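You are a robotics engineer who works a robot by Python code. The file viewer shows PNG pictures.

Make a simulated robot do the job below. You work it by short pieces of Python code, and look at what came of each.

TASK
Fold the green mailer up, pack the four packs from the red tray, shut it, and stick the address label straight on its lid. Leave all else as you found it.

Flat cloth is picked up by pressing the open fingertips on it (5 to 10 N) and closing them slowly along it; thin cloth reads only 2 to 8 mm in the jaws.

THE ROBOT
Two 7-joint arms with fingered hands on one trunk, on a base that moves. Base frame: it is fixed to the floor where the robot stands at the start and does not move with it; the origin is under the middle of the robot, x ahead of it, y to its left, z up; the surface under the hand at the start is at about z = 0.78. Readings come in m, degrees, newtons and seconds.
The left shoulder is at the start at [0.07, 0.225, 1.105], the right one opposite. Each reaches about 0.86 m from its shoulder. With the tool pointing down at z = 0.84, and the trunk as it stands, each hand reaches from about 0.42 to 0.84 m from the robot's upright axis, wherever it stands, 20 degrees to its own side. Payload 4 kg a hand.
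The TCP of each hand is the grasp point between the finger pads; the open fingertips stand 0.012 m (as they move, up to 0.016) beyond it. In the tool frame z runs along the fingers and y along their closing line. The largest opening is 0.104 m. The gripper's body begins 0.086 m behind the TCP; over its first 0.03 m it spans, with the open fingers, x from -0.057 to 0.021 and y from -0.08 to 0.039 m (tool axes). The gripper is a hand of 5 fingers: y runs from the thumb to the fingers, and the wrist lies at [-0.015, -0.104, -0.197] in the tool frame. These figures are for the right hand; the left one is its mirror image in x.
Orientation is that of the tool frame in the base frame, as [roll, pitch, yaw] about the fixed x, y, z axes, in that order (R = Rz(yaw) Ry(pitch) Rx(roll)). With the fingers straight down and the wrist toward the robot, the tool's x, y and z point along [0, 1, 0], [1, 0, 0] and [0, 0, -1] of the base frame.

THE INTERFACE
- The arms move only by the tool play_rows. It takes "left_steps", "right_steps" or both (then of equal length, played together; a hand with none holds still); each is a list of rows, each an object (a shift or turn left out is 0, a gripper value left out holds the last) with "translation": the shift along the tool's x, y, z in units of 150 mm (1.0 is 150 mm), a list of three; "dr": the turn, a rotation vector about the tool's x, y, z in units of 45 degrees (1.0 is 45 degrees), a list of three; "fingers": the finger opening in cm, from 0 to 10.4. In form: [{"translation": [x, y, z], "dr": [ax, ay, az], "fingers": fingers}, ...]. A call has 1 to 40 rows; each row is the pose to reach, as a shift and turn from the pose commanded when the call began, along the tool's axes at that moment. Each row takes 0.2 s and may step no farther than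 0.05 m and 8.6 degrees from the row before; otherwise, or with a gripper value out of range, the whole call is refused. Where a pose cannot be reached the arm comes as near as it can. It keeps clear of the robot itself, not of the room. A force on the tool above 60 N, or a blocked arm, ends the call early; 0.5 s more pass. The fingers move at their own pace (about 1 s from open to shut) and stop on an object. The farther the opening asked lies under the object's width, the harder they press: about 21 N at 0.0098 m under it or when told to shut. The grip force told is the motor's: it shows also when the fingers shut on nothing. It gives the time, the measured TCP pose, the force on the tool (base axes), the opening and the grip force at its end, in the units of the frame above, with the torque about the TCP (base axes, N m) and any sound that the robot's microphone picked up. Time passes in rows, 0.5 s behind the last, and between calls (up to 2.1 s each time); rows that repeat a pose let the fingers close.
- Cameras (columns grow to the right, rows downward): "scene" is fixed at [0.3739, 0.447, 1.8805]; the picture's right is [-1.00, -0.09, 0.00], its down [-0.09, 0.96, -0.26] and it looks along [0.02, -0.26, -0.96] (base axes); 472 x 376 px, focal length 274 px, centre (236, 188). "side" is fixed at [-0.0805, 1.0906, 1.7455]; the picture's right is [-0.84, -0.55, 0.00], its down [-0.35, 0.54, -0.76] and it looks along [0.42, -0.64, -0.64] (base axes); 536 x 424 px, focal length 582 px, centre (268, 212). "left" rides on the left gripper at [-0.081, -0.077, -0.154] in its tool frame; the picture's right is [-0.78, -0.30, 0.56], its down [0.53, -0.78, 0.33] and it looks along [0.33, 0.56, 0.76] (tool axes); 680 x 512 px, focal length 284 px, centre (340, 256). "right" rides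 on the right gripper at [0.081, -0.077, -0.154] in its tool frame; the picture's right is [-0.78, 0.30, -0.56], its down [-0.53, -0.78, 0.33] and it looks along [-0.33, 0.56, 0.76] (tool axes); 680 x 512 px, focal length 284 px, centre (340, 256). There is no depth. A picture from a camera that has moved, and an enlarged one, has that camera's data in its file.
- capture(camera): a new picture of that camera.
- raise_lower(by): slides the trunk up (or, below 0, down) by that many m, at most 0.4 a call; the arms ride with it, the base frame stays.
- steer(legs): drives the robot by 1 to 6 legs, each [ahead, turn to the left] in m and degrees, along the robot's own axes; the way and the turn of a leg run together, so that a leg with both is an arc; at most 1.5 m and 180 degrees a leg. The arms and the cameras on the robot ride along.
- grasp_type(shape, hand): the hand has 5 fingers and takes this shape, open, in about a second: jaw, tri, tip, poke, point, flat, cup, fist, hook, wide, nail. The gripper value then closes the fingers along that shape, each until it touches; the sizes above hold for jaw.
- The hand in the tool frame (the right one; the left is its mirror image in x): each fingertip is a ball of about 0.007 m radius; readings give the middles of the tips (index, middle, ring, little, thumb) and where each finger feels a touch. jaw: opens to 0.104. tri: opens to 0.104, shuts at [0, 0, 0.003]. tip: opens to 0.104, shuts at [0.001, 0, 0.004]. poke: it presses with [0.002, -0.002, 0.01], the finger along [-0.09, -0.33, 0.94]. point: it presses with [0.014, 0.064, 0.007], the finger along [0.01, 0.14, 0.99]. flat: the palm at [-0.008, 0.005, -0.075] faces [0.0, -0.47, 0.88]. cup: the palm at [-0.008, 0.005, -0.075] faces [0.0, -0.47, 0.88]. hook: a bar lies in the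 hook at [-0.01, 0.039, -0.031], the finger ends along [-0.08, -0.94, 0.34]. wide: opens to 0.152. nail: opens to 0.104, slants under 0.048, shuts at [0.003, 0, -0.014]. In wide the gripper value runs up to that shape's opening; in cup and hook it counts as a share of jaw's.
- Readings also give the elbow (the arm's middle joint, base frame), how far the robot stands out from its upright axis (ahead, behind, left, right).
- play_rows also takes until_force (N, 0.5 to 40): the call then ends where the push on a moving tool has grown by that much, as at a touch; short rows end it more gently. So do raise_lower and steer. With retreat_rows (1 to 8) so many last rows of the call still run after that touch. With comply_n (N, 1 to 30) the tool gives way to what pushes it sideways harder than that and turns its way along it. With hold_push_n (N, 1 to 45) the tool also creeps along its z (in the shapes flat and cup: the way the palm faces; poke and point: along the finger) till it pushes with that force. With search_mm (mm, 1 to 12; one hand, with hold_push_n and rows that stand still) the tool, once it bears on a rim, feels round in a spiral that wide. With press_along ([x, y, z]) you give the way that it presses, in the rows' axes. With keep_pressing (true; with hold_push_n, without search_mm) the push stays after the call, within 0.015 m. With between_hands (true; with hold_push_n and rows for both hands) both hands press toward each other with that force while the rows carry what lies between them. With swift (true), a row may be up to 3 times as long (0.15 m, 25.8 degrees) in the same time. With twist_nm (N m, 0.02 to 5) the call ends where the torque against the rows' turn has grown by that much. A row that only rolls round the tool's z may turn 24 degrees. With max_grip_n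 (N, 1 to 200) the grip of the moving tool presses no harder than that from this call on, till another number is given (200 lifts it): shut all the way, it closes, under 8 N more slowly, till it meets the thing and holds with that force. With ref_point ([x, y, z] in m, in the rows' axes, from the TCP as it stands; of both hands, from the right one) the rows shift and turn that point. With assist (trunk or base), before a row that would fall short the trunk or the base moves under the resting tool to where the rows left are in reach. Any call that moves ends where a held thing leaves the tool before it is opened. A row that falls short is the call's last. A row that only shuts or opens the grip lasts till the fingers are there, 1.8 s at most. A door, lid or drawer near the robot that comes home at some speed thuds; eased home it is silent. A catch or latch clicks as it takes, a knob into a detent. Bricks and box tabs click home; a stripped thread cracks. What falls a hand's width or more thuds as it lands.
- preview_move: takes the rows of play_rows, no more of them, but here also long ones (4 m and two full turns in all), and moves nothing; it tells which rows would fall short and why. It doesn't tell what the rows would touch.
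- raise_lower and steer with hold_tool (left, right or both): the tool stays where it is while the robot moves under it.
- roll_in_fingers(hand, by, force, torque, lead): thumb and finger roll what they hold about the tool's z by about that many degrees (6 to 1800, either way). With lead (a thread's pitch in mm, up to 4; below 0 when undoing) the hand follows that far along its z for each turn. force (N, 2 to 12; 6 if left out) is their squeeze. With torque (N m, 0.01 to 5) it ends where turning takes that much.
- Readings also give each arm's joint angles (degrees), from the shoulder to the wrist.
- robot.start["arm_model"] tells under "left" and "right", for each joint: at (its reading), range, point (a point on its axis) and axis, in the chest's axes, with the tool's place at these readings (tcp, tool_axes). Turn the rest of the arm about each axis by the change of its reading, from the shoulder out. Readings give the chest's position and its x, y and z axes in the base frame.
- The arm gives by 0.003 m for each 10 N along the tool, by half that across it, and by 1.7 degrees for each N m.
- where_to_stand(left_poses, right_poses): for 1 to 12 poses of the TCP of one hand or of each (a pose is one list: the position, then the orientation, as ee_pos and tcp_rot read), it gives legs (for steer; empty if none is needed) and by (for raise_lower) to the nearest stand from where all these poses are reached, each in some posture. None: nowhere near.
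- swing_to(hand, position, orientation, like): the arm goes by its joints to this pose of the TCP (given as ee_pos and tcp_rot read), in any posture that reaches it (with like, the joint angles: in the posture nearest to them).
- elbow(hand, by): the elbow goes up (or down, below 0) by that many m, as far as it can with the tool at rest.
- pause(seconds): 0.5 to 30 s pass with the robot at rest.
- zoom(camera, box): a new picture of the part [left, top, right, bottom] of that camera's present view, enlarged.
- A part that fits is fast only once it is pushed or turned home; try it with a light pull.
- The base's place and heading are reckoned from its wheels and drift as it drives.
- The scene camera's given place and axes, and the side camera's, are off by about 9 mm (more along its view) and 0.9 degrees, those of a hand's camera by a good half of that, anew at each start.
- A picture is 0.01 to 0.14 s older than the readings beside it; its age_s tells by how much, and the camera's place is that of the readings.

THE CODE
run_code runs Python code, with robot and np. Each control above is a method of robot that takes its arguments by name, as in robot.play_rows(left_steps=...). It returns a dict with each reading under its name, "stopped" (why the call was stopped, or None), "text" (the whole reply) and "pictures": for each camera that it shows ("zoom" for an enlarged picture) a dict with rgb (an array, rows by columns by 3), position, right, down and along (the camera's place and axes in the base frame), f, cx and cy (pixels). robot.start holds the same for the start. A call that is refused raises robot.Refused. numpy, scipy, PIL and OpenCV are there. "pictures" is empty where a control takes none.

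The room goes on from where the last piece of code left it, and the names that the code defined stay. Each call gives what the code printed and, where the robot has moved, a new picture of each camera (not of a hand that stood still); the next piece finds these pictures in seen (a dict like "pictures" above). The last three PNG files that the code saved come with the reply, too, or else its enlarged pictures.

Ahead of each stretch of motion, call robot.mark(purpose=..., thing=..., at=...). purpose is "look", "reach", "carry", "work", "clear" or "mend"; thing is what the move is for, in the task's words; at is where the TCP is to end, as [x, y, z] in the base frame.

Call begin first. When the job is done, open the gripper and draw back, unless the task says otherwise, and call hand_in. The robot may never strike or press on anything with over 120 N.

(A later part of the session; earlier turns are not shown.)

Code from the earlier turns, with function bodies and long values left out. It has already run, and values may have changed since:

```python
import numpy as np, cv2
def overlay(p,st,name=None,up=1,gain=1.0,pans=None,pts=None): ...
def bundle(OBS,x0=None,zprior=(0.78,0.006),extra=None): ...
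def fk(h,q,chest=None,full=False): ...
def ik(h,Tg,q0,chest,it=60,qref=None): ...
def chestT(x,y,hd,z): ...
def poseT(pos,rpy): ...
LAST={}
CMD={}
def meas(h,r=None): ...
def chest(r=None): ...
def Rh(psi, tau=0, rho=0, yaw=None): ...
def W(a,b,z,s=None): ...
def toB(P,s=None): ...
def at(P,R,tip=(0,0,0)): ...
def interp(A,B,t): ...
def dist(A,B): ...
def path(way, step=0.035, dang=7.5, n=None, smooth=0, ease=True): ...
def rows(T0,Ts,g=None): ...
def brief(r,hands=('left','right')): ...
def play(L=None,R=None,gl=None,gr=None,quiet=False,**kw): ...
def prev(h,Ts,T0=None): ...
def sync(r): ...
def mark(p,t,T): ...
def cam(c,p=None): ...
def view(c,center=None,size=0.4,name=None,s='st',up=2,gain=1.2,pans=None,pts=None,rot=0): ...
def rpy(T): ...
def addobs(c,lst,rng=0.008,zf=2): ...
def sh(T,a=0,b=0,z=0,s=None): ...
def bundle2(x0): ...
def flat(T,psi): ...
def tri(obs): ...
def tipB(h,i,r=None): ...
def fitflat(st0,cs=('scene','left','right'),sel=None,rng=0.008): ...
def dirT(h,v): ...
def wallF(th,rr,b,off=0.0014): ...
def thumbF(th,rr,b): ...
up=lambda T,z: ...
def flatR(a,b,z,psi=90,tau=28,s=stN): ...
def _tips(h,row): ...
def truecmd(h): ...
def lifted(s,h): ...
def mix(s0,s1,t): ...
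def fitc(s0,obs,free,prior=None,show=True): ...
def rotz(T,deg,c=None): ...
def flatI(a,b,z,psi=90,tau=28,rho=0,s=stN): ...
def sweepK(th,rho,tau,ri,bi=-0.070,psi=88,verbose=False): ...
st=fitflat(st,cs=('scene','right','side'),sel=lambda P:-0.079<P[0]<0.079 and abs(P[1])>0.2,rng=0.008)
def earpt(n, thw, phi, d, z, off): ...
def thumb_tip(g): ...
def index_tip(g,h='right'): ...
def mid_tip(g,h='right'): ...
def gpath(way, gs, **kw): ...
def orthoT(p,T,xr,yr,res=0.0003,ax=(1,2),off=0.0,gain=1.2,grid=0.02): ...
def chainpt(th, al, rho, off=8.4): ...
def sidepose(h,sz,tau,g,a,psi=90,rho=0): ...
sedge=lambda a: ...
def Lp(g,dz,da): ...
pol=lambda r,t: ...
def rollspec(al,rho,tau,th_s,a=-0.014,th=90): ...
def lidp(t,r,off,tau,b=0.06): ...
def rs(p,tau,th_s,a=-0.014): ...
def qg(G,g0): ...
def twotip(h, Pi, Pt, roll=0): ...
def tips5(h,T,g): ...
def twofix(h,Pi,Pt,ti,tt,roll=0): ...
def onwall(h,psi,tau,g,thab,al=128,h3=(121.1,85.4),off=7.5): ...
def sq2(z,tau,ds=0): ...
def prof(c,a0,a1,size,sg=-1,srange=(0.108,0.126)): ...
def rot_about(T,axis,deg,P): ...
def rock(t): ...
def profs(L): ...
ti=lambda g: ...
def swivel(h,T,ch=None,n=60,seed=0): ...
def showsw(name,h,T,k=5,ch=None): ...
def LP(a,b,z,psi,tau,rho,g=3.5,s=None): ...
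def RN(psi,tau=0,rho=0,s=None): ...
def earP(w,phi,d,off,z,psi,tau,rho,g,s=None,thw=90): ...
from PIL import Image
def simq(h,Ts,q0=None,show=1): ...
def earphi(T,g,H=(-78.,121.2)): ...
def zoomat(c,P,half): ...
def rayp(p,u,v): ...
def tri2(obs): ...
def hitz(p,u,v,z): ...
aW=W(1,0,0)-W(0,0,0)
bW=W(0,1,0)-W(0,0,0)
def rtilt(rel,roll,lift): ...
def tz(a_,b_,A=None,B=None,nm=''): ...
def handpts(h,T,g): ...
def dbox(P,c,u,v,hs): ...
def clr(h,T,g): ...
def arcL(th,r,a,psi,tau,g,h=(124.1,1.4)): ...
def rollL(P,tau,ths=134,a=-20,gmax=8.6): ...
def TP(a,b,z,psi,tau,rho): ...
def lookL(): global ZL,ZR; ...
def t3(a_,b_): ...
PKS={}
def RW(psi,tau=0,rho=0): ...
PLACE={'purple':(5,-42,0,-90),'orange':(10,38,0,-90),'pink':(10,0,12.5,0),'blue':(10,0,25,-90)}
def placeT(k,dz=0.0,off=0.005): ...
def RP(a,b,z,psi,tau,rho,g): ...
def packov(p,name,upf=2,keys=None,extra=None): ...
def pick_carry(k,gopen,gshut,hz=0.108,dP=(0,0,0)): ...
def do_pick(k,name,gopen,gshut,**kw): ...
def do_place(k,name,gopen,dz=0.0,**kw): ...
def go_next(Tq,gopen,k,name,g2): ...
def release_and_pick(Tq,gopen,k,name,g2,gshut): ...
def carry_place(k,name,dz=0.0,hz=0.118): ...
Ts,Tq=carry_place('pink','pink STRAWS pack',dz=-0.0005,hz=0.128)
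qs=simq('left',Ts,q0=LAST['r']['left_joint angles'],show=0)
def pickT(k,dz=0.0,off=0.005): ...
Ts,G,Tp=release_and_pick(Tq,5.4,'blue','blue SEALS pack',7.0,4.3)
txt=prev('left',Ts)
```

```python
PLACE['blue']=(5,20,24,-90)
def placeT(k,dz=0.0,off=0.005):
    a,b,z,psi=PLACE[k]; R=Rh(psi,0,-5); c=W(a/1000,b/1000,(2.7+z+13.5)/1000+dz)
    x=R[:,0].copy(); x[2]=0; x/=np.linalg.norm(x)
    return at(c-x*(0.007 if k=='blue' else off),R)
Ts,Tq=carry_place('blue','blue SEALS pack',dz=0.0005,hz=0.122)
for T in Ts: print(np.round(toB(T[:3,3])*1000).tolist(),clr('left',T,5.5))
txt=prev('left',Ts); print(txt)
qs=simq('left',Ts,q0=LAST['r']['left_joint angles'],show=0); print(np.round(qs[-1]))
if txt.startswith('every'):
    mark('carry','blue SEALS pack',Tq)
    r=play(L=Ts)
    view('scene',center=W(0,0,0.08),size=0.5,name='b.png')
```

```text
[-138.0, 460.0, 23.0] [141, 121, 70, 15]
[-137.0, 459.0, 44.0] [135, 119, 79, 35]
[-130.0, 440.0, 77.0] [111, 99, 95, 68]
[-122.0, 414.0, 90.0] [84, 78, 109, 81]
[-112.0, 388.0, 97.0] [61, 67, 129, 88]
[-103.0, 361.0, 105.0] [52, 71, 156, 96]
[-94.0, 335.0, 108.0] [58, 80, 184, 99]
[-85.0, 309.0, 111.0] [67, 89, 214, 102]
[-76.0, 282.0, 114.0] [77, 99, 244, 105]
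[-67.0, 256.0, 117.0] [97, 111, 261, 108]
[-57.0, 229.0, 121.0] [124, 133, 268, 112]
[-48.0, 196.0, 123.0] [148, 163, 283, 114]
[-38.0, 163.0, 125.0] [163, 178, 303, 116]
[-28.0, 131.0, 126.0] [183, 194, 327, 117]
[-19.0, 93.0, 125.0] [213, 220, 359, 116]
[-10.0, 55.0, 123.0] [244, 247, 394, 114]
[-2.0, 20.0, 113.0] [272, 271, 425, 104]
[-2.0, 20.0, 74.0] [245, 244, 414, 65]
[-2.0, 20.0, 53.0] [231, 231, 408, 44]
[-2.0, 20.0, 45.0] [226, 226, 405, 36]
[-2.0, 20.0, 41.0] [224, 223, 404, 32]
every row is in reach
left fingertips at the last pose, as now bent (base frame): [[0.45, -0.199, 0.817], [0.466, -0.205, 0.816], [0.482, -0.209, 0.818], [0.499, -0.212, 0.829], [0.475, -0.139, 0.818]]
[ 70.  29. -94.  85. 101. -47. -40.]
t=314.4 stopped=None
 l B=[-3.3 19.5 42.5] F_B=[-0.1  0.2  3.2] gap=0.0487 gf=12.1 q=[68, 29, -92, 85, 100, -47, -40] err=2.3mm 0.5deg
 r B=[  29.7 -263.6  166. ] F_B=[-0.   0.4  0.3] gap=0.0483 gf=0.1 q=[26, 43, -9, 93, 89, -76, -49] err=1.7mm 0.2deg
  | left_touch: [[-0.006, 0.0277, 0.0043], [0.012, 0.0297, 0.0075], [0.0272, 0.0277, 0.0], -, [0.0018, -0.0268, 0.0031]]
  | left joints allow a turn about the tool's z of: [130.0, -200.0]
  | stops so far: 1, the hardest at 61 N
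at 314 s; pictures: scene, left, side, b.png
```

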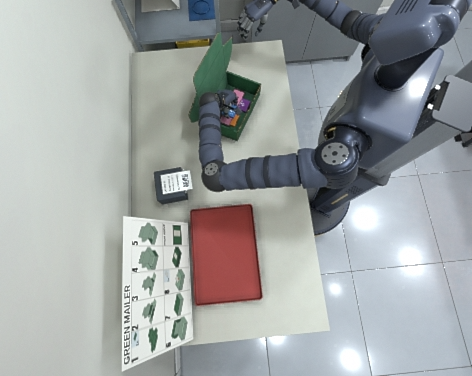

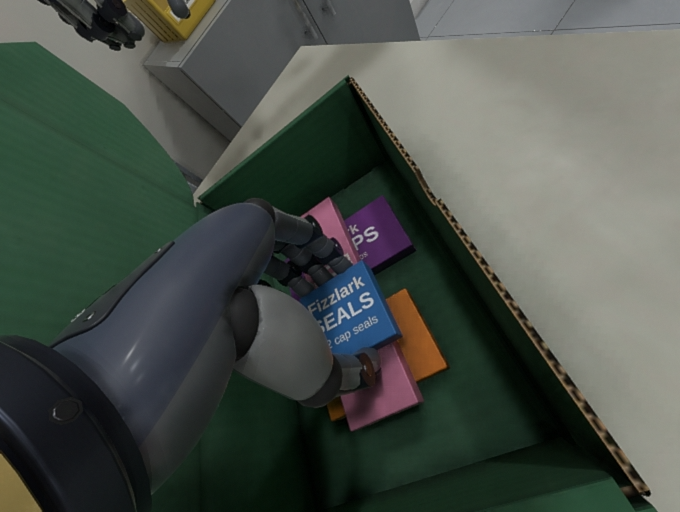

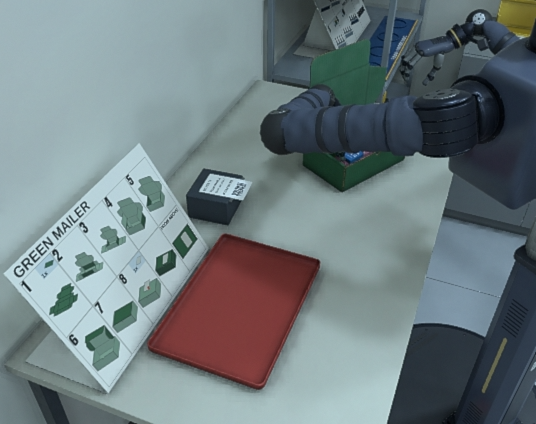

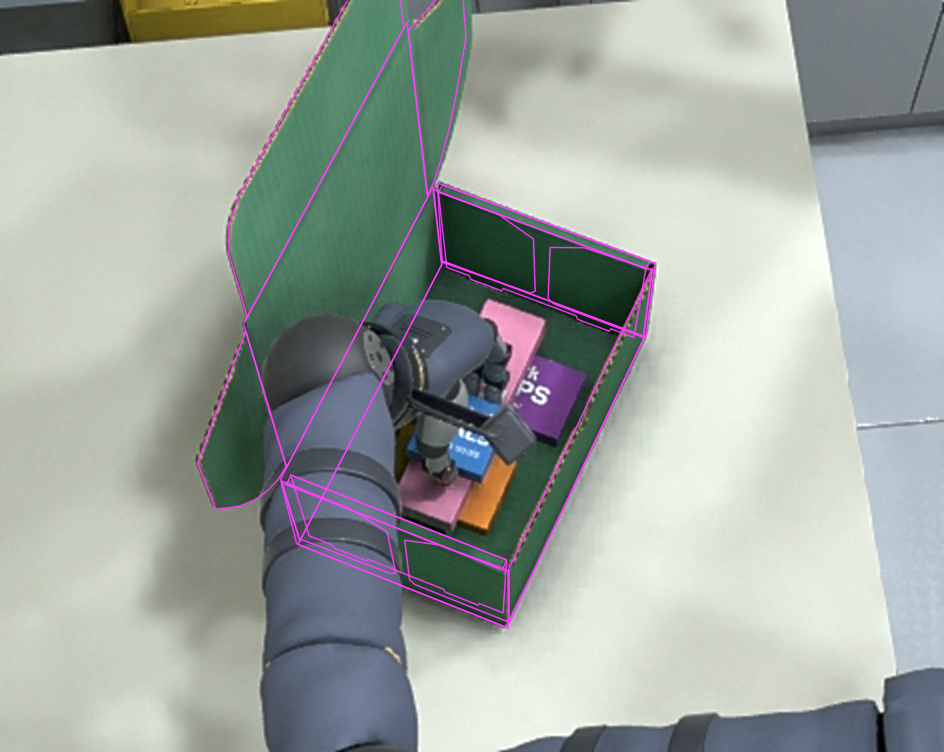

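```python
def flapphi(h,T,g,Ha=85.):
    sg=1 if h=='left' else -1
    P=np.array(tips5(h,T,g),float)[:4]
    yv=np.array([T[:3,1]@aW,T[:3,1]@bW]); yv/=np.linalg.norm(yv)
    C=[(p[:2],7,i) for i,p in enumerate(P)]+[(p[:2]+(6 if i!=1 else 8)*yv,8.5,i) for i,p in enumerate(P)]
    best=(-99,None,None)
    for c,r,i in C:
        v=np.array([Ha-c[0],sg*c[1]-112.2]); d=np.hypot(*v); ph=np.degrees(np.arctan2(v[0],v[1])); rr=r+1.35
        if d<rr: continue
        dd=np.sqrt(d*d-rr*rr)
        if dd<=74.5: f=ph+np.degrees(np.arcsin(rr/d))
        elif d<74.5+rr: f=ph+np.degrees(np.arccos((d*d+74.5**2-rr*rr)/(2*d*74.5))); dd=74.5
        else: continue
        if f>best[0]: best=(round(float(f),1),round(dd),i)
    return best
FS=[(80,226,164,50),(104,200,156,43),(107,178,153,38),(96,176,152,37),(78,176,152,36),(57,170,152,35),(38,157,152,33),(24,139,152,31),(17,118,152,29),(18,97,152,27),(26,80,152,26),(40,68,152,25)]
wayF=[RP(a,-s,z,psi,18,0,4.8) for a,s,z,psi in FS]
for w,T in zip(FS,wayF): print(w,flapphi('right',T,4.8),np.array(tips5('right',T,4.8))[[3,4]].tolist())
print(prev('right',wayF))
qs=simq('right',wayF,q0=LAST['r']['right_joint angles'],show=0); print(np.round(qs[2]),np.round(qs[-1]))
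```

```text
(80, 226, 164, 50) (-99, None, None) [[115, -260, 181], [46, -276, 145]]
(104, 200, 156, 43) (-99, None, None) [[135, -238, 173], [64, -245, 137]]
(107, 178, 153, 38) (-11.6, 69, 0) [[134, -218, 170], [63, -220, 134]]
(96, 176, 152, 37) (-2.4, 64, 0) [[123, -217, 169], [52, -217, 133]]
(78, 176, 152, 36) (13.7, 64, 0) [[104, -217, 169], [33, -216, 133]]
(57, 170, 152, 35) (33.3, 64, 0) [[82, -212, 169], [11, -209, 133]]
(38, 157, 152, 33) (54.8, 58, 0) [[62, -200, 169], [-9, -195, 133]]
(24, 139, 152, 31) (76.2, 60, 0) [[46, -182, 169], [-25, -175, 133]]
(17, 118, 152, 29) (96.3, 62, 0) [[38, -162, 169], [-33, -152, 133]]
(18, 97, 152, 27) (115.0, 63, 0) [[37, -142, 169], [-33, -130, 133]]
(26, 80, 152, 26) (131.8, 63, 0) [[44, -125, 169], [-26, -112, 133]]
(40, 68, 152, 25) (149.3, 44, 1) [[58, -113, 169], [-12, -99, 133]]
every row is in reach
right fingertips at the last pose, as now bent (base frame): [[0.479, -0.266, 0.932], [0.481, -0.283, 0.932], [0.483, -0.299, 0.936], [0.483, -0.315, 0.948], [0.42, -0.28, 0.914]]
[ 27.  35. -17.  99.  62. -62. -22.] [ 17.  22. -25. 122.  24. -71.  10.]
at 314 s; pictures: scene, side
```

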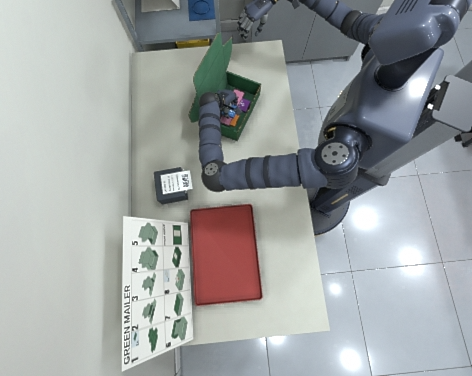

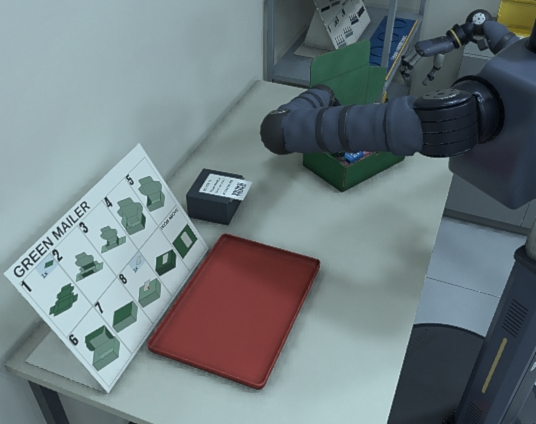

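```python
FS=[(80,226,164,50,12),(104,200,156,43,8),(107,178,153,38,6),(96,176,152,37,6),(78,176,152,36,7),(57,170,152,35,10),(38,157,152,33,13),(24,139,152,31,16),(17,118,152,29,18),(18,97,152,27,20),(26,80,152,26,22),(39,69,152,25,22),(47,66,152,24,22)]
wayF=[RP(a,-s,z,psi,tau,0,4.8) for a,s,z,psi,tau in FS]
TR=path([CMD['right']]+wayF[:3],step=0.028,smooth=1)+path(wayF[2:],step=0.015,smooth=1)
print([flapphi('right',T,4.8)[0] for T in TR])
L0=CMD['left']; LPRESS=up(L0,-0.009)
TL=[up(L0,-0.003),up(L0,-0.006),LPRESS]
mark('work','fold the right dust flap of the lid in (left hand holds the box down)',TR[-1])
r=play(L=TL,R=TR)
CMD['left']=LPRESS
st.update(dR=148)
view('scene',center=W(0.02,-0.04,0.12),size=0.5,name='a.png')
```

```text
[-99, -99, -99, -9.5, -11.6, -5.0, 7.5, 20.3, 33.1, 45.9, 58.3, 71.7, 84.2, 97.3, 109.6, 121.8, 134.4, 148.6, 159.1]
t=318.7 stopped=None
 l B=[-1.9 17.6 40.5] F_B=[ 0.6  0.6 15.7] gap=0.0498 gf=11.9 q=[68, 29, -92, 84, 100, -47, -40] err=9.1mm 0.8deg
 r B=[ 20.2 -83.7 145.3] F_B=[-1.6 -1.   0.1] gap=0.0482 gf=0.0 q=[15, 23, -26, 122, 21, -64, 12] err=2.0mm 0.4deg
  | left_touch: [[-0.006, 0.0272, 0.0033], [0.0135, 0.0285, 0.008], [0.0286, 0.0276, -0.0002], -, [0.0008, -0.0287, 0.0031]]
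  | right_touch: [-, [-0.0082, 0.0514, -0.0039], -, -, -]
  | left joints allow a turn about the tool's z of: [110.0, -140.0]
  | right joints allow a turn about the tool's z of: [60.0, -230.0]
  | stops so far: 1, the hardest at 61 N
at 319 s; pictures: scene, right, side, a.png
```

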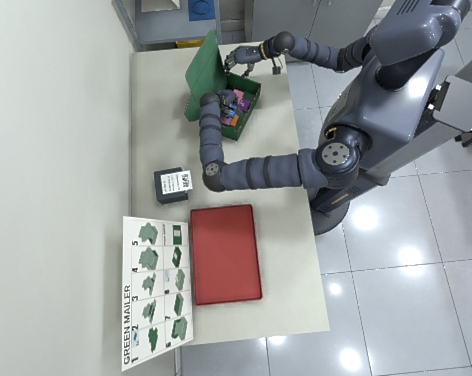

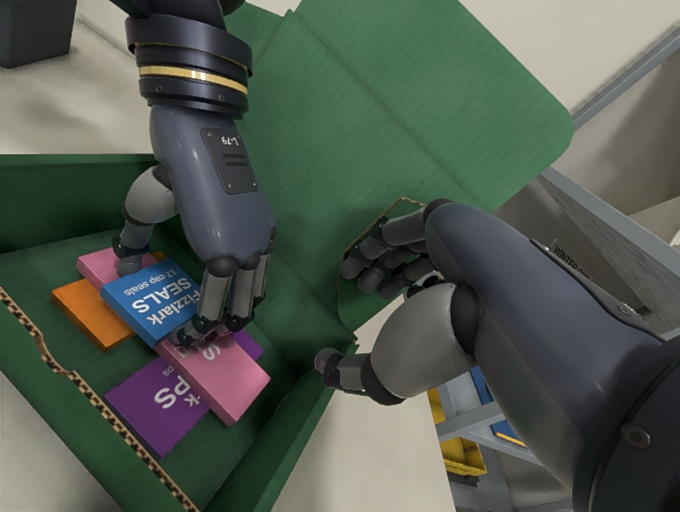

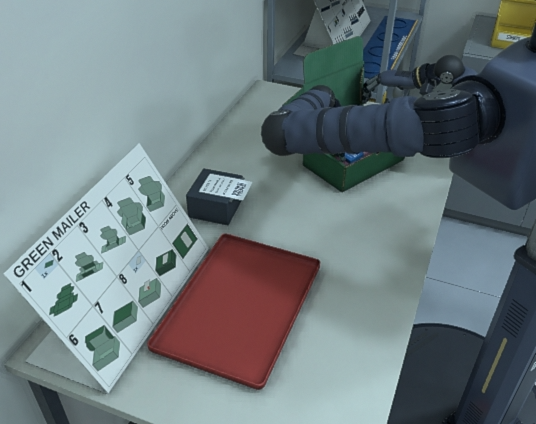

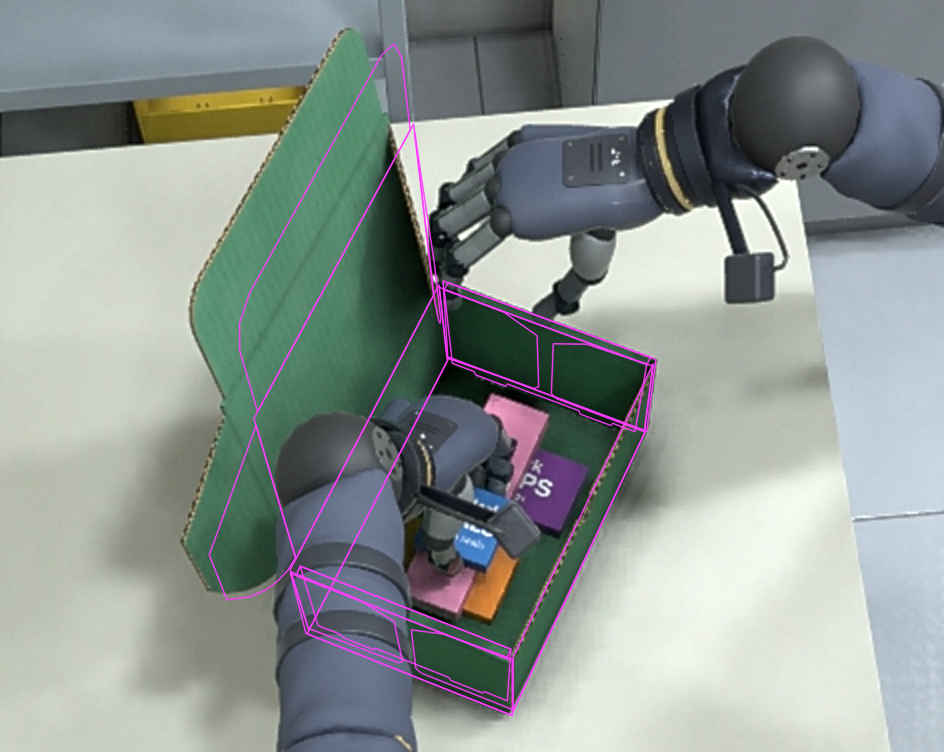

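```python
pr=cam('right'); pr['up']=1
Z1=zoomat('scene',W(0.08,-0.06,0.22),45); Z1['up']=2
s0=dict(st); s0['lid']=-7
s1=fitc(s0,[(pr,403,197,'dR',(283,-186.7)),(pr,292,11,'lid',(316.8,112.2))],['lid','dR'])
overlay(pr,s1,'a.png',up=2); overlay(Z1,s1,'b.png',up=2)
```

```text
{'lid': (-10.7, 2.2), 'dR': (141.4, 3.4)} res mm [2.3 7.7]
at 319 s; pictures: a.png, b.png
```

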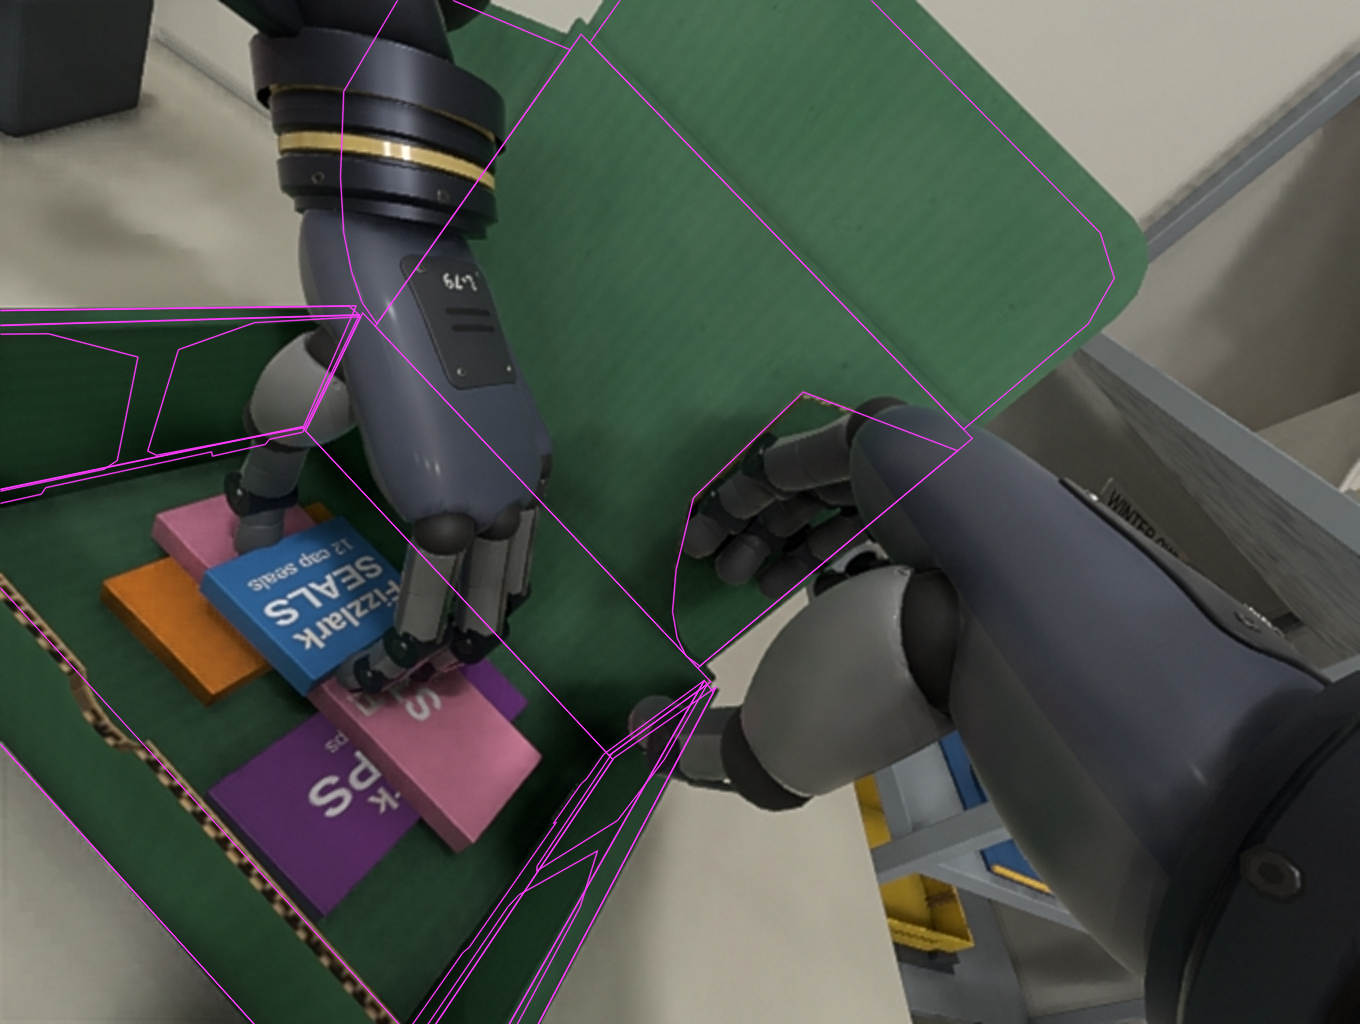

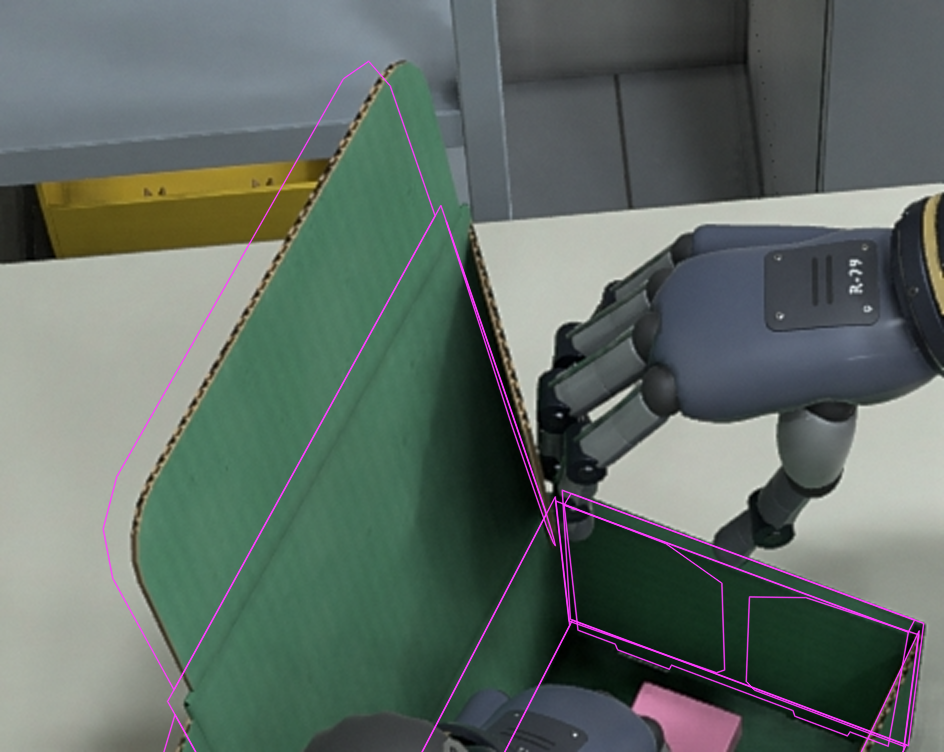

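```python
Ranch=TP(-46,-120.5,66,90,2,-8)
wayR=[CMD['right'],RP(18,-92,152,30,20,0,4.8),RP(-18,-118,148,50,14,-3,4.8),up(Ranch,0.058),up(Ranch,0.03),Ranch]
wayR[3][:3,:3]=Rh(84,4,-8)
TR,GR=gpath(wayR,[4.8,4.8,4.8,4.2,4.2,4.2],smooth=1,step=0.03)
TR+=[Ranch,Ranch,up(Ranch,-0.005),up(Ranch,-0.010)]; GR=qg(list(GR),4.8)+[0,0,0,0]
Lm=meas('left'); Lq=up(Lm,0.001)
wayL=[Lq,up(Lq,0.04),TP(-8,35,128,-90,2,-3),TP(-15,170,140,-80,8,0),LP(25,238,158,-62,12,0,5),LP(80,226,160,-50,12,0,4.8),LP(104,200,156,-43,8,0,4.8),LP(107,178,153,-38,6,0,4.8)]
TL,GL=gpath(wayL,[6.4,6.4,6.4,6,5,4.8,4.8,4.8],smooth=1,step=0.04)
TL=[LPRESS]*3+[interp(LPRESS,Lq,0.6),Lq,Lq]+TL; GL=[4.3]*5+[6.4]+qg(list(GL),6.4)
print(len(TL),len(TR))
for i in range(max(len(TL),len(TR))):
    j=min(i,len(TR)-1); k=min(i,len(TL)-1)
    print(i,'R',round(GR[j],1),np.array(tips5('right',TR[j],max(GR[j],1)))[[0,3,4]].tolist(),'L',round(GL[k],1),np.array(tips5('left',TL[k],GL[k]))[[0,3,4]].tolist())
print(prev('left',TL)); print(prev('right',TR))
```

```text
19 16
0 R 4.8 [[35, -76, 152], [53, -122, 169], [-15, -108, 130]] L 4.3 [[-9, -9, 28], [42, -11, 41], [-2, 49, 29]]
1 R 4.8 [[17, -92, 152], [39, -135, 169], [-31, -129, 131]] L 4.3 [[-9, -9, 28], [42, -11, 41], [-2, 49, 29]]
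2 R 4.8 [[2, -103, 150], [30, -143, 168], [-40, -146, 132]] L 4.3 [[-9, -9, 28], [42, -11, 41], [-2, 49, 29]]
3 R 4.8 [[-10, -111, 149], [23, -146, 168], [-47, -159, 133]] L 4.3 [[-9, -10, 34], [42, -12, 47], [-2, 48, 34]]
4 R 4.8 [[-18, -110, 145], [18, -141, 165], [-50, -163, 131]] L 4.3 [[-8, -11, 38], [42, -13, 52], [-2, 47, 38]]
5 R 4.8 [[-26, -109, 141], [13, -134, 162], [-52, -166, 130]] L 6.4 [[-8, -21, 39], [42, -23, 52], [-2, 58, 38]]
6 R 4.8 [[-33, -102, 135], [10, -122, 158], [-51, -162, 127]] L 6.4 [[-8, -21, 59], [42, -23, 72], [-2, 58, 59]]
7 R 4.4 [[-39, -99, 130], [5, -112, 153], [-50, -157, 124]] L 6.4 [[-11, -15, 96], [39, -17, 110], [-4, 64, 95]]
8 R 4.4 [[-45, -94, 121], [0, -101, 145], [-49, -153, 118]] L 6.4 [[-14, 9, 121], [36, 9, 136], [-9, 88, 118]]
9 R 4.4 [[-50, -91, 107], [-4, -92, 131], [-47, -150, 106]] L 6.4 [[-14, 45, 132], [35, 47, 147], [-13, 124, 127]]
10 R 4.4 [[-52, -91, 78], [-6, -90, 102], [-45, -150, 78]] L 6.4 [[-14, 82, 136], [35, 88, 152], [-17, 161, 129]]
11 R 4.4 [[-52, -91, 62], [-6, -90, 86], [-45, -150, 62]] L 6.0 [[-10, 122, 141], [38, 131, 157], [-18, 196, 132]]
12 R 0 [[-52, -108, 62], [-6, -107, 85], [-46, -133, 63]] L 6.0 [[-3, 159, 146], [44, 172, 163], [-16, 233, 135]]
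13 R 0 [[-52, -108, 62], [-6, -107, 85], [-46, -133, 63]] L 5.4 [[11, 198, 152], [56, 217, 169], [-8, 264, 140]]
14 R 0 [[-52, -108, 57], [-6, -107, 80], [-46, -133, 58]] L 5.0 [[30, 226, 157], [72, 250, 174], [5, 285, 145]]
15 R 0 [[-52, -108, 52], [-6, -107, 75], [-46, -133, 53]] L 5.0 [[58, 230, 160], [97, 259, 176], [27, 286, 147]]
16 R 0 [[-52, -108, 52], [-6, -107, 75], [-46, -133, 53]] L 5.0 [[88, 217, 159], [123, 251, 176], [49, 269, 148]]
17 R 0 [[-52, -108, 52], [-6, -107, 75], [-46, -133, 53]] L 5.0 [[105, 193, 156], [138, 230, 172], [61, 241, 148]]
18 R 0 [[-52, -108, 52], [-6, -107, 75], [-46, -133, 53]] L 5.0 [[108, 177, 153], [138, 216, 170], [60, 222, 147]]
every row is in reach
left fingertips at the last pose, as now bent (base frame): [[0.619, -0.054, 0.933], [0.633, -0.044, 0.934], [0.647, -0.034, 0.937], [0.657, -0.022, 0.949], [0.588, 0.003, 0.927]]
every row is in reach
right fingertips at the last pose, as now bent (base frame): [[0.386, -0.258, 0.832], [0.401, -0.264, 0.835], [0.416, -0.268, 0.841], [0.43, -0.271, 0.855], [0.372, -0.322, 0.832]]
at 319 s; pictures: scene, side
```

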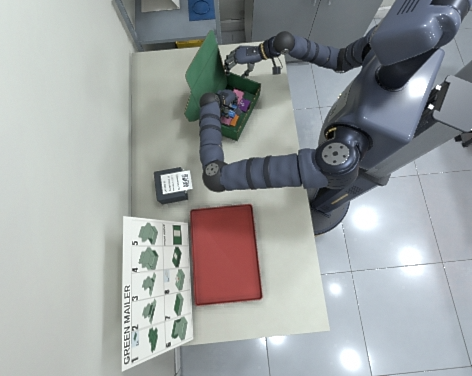

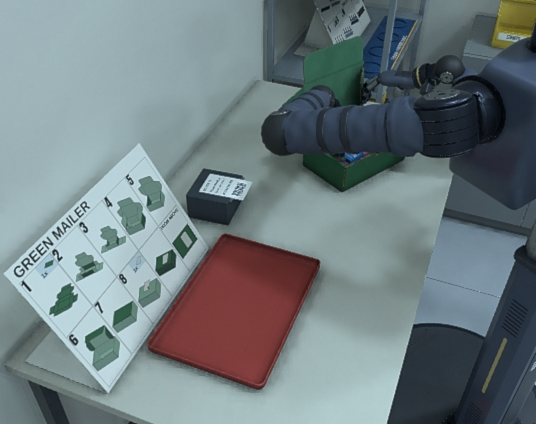

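```python
Ranch=TP(-50,-120.5,66,90,2,-8)
wayR=[CMD['right'],RP(12,-92,152,28,20,0,4.8),RP(-42,-106,146,45,14,-4,4.8),up(Ranch,0.056),up(Ranch,0.03),Ranch]
wayR[3][:3,:3]=Rh(84,4,-8)
TR,GR=gpath(wayR,[4.8,4.8,4.8,4.2,4.2,4.2],smooth=1,step=0.03)
TR+=[Ranch,Ranch,up(Ranch,-0.005),up(Ranch,-0.010)]; GR=qg(list(GR),4.8)+[0,0,0,0]
print([np.array(tips5('right',T,4.6))[3].tolist() for T in TR])
mark('reach','left dust flap of the lid (right hand takes over holding the box)',TL[-1])
r=play(L=TL,R=TR,gl=GL,gr=GR,max_grip_n=200)
RPRESS=TR[-1]; CMD['right']=RPRESS
st.update(dR=74,lid=0)
view('scene',center=W(0.02,0,0.12),size=0.55,name='a.png')
view('side',center=W(0.02,0,0.14),size=0.5,name='b.png')
```

```text
[[50, -122, 168], [29, -135, 168], [11, -140, 167], [-1, -139, 166], [-5, -133, 163], [-7, -126, 159], [-6, -117, 155], [-6, -108, 151], [-6, -99, 144], [-8, -92, 132], [-10, -89, 102], [-10, -89, 86], [-10, -89, 86], [-10, -89, 86], [-10, -89, 81], [-10, -89, 76]]
t=323.0 stopped=None
 l B=[ 86.7 203.5 155.7] F_B=[0.7 2.3 0.3] gap=0.0501 gf=0.0 q=[76, 59, -88, 105, 67, -41, 20] err=2.6mm 0.0deg
 r B=[ -49.2 -121.1   55.8] F_B=[ 0.  -1.4 -0.2] gap=0.0052 gf=20.3 q=[28, 40, -39, 105, 76, -72, -59] err=1.0mm 0.4deg
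  | left_touch: [[-0.0162, 0.0396, -0.0451], -, -, -, -]
  | right_touch: [[0.006, 0.004, 0.0044], [-0.0096, 0.0021, 0.0031], [-0.0275, 0.001, 0.0002], [-0.0418, -0.0001, -0.0116], [0.0015, -0.006, 0.0024]]
  | left joints allow a turn about the tool's z of: [170.0, -150.0]
  | right joints allow a turn about the tool's z of: [140.0, -160.0]
  | stops so far: 1, the hardest at 61 N
at 323 s; pictures: scene, right, left, side, a.png, b.png
```

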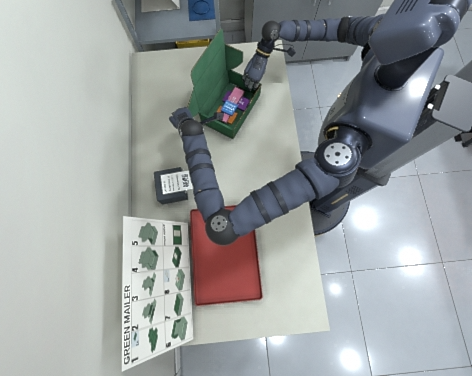

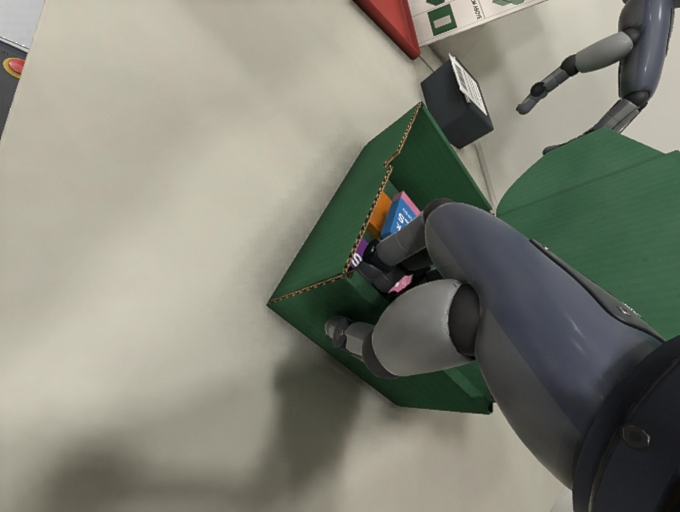

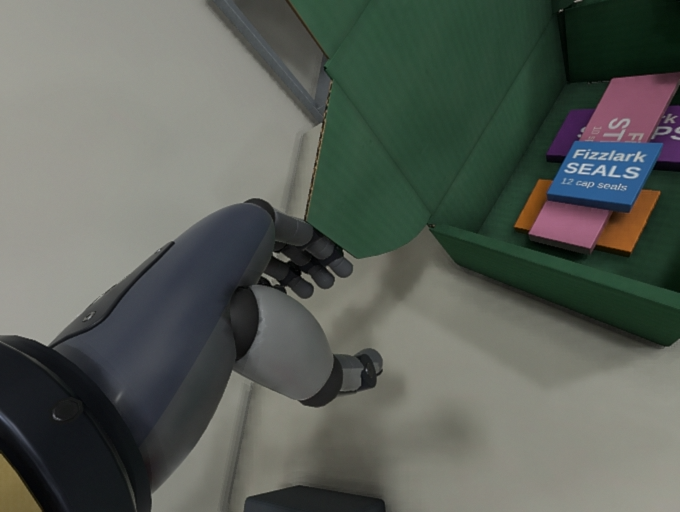

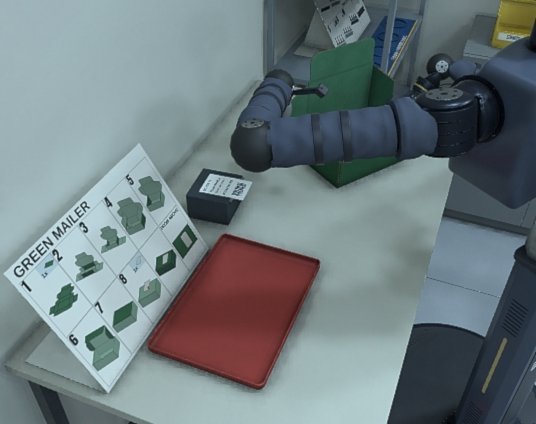

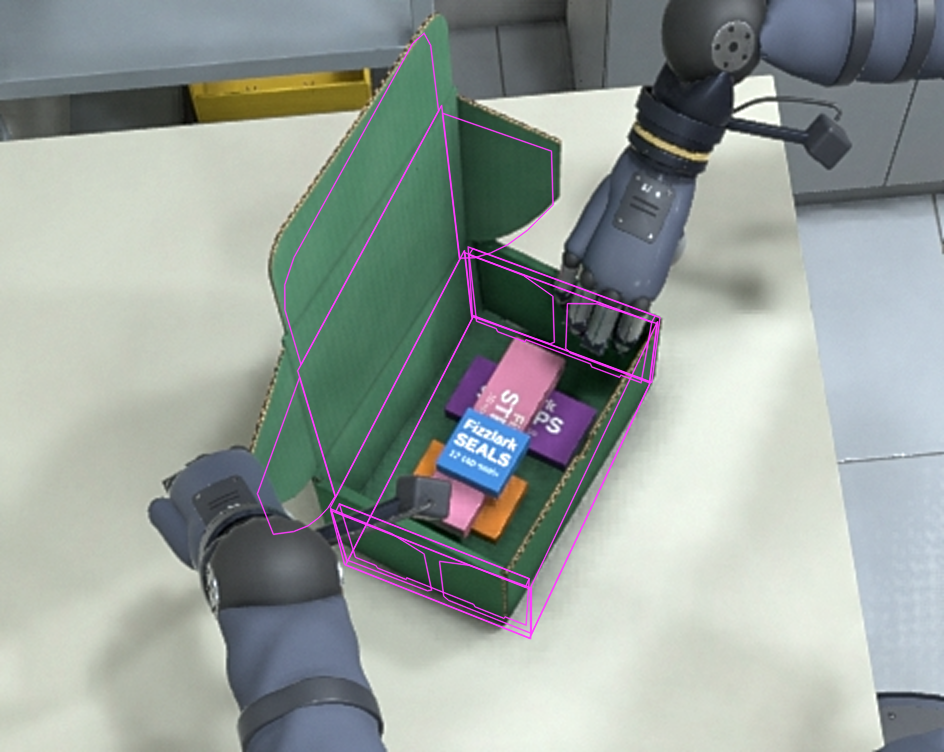

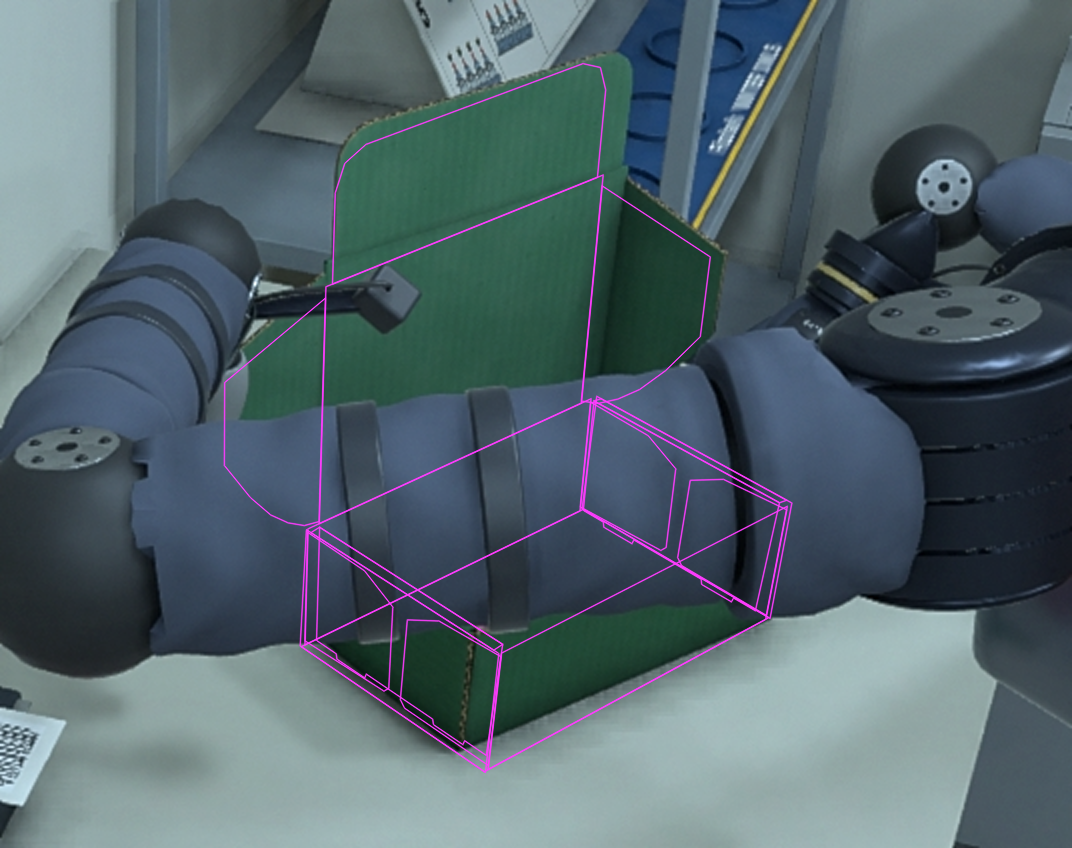

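```python
Z1=zoomat('scene',W(0.0,0.0,0.08),52); Z1['up']=2
im=Image.fromarray(Z1['rgb']); im.resize((im.size[0]*2,im.size[1]*2),Image.BICUBIC).save('a.png')
Z3=zoomat('scene',W(0.05,-0.08,0.2),45); Z3['up']=2
im=Image.fromarray(Z3['rgb']); im.resize((im.size[0]*2,im.size[1]*2),Image.BICUBIC).save('b.png')
```

```text
at 323 s; pictures: a.png, b.png
```

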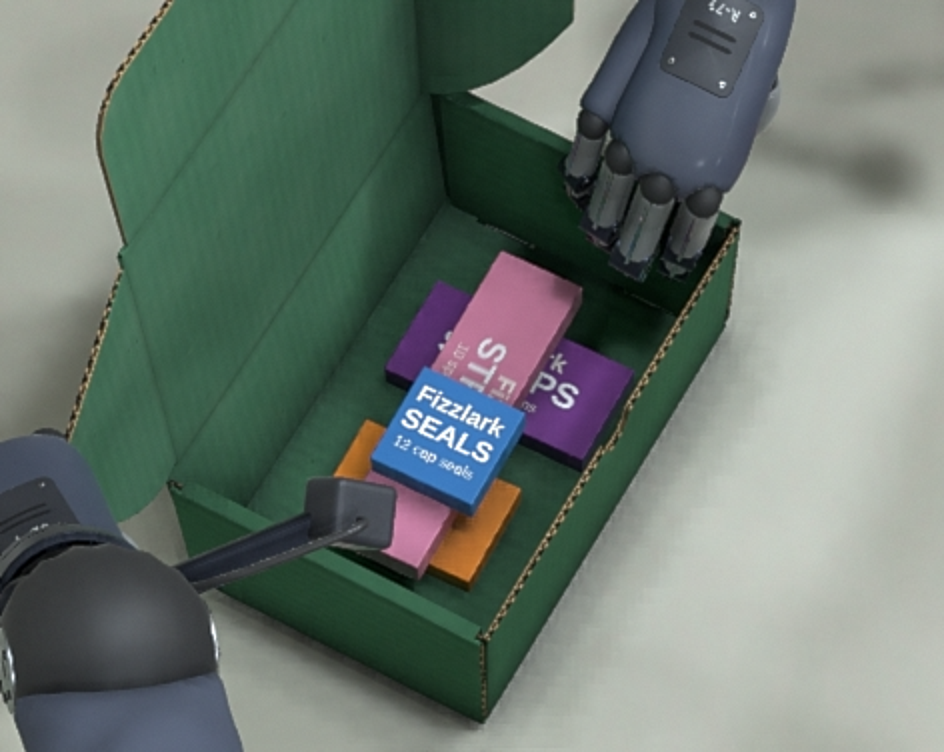

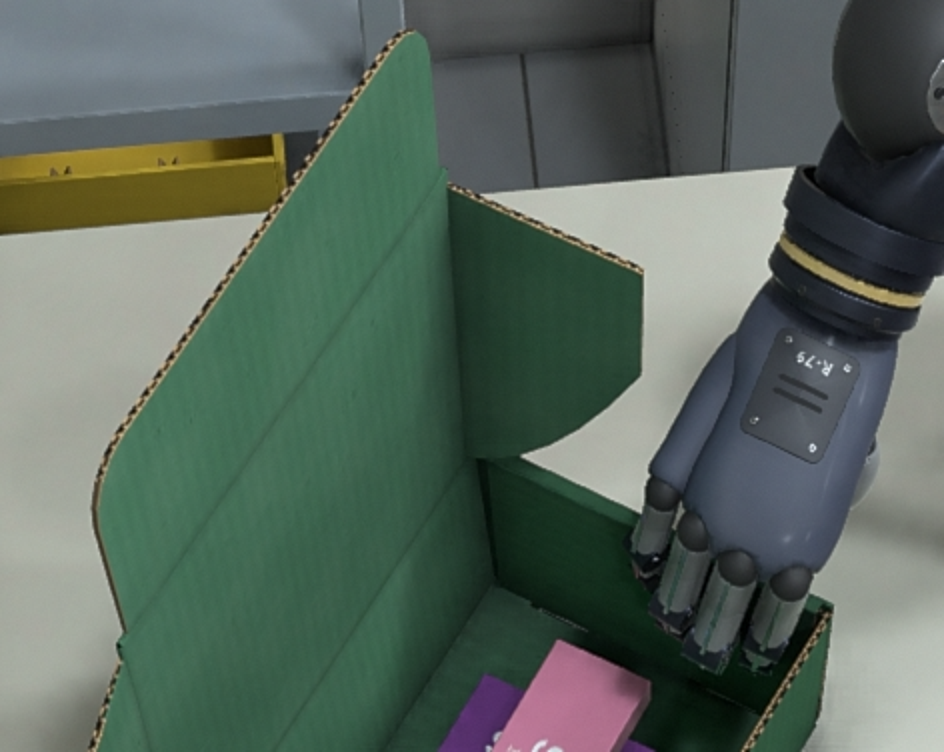

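```python
obs=[(Z1,486,638,'F',(-162.4,121.2)),(Z1,483,722,'oL',(-80.4,124.1)),(Z1,172,484,'oL',(80.4,208.6)),(Z1,736,226,'F',(-162.4,-121.2)),(Z1,738,219,'oR',(-80.4,-208.6)),(Z1,728,322,'base',(-79.4,-124.1)),(Z1,121,252,'lid',(316.8,112.2)),
(Z3,444,170,'lid',(316.8,-112.2)),(Z3,643,271,'dR',(283,-186.7)),(Z3,642,374,'dR',(230.4,-186.7))]
s0=dict(st); s0['yaw']=-22
s1=fitc(s0,obs,['x','y','yaw','lid','dR','F'])
s2=fitc(s0,obs,['x','y','yaw','lid','dR','roll','pitch'])
Z4=zoomat('scene',W(0.0,-0.115,0.005,s1),22)
im=Image.fromarray(np.clip(Z4['rgb']*1.7,0,255).astype(np.uint8)); im.resize((im.size[0]*2,im.size[1]*2),Image.BICUBIC).save('a.png')
overlay(Z1,s1,'b.png',up=2)
pl=cam('left'); pl['up']=1; overlay(pl,s1,'c.png',up=2,gain=1.3)
```

```text
{'x': (0.469, 0.0008), 'y': (-0.2026, 0.0007), 'yaw': (-23.4, 0.2), 'lid': (0.4, 0.5), 'dR': (73.6, 1.3), 'F': (89.0, 1.1)} res mm [1.2 0.2 0.6 0.8 1.  2.1 0.4 0.8 0.5 0.6]
{'x': (0.4689, 0.0012), 'y': (-0.2031, 0.0012), 'yaw': (-23.5, 0.3), 'lid': (-0.1, 0.9), 'dR': (74.1, 1.5), 'roll': (-0.3, 0.5), 'pitch': (-0.5, 0.9)} res mm [1.3 0.1 1.  0.4 1.4 1.9 0.1 0.5 0.6 0.8]
at 323 s; pictures: a.png, b.png, c.png
```

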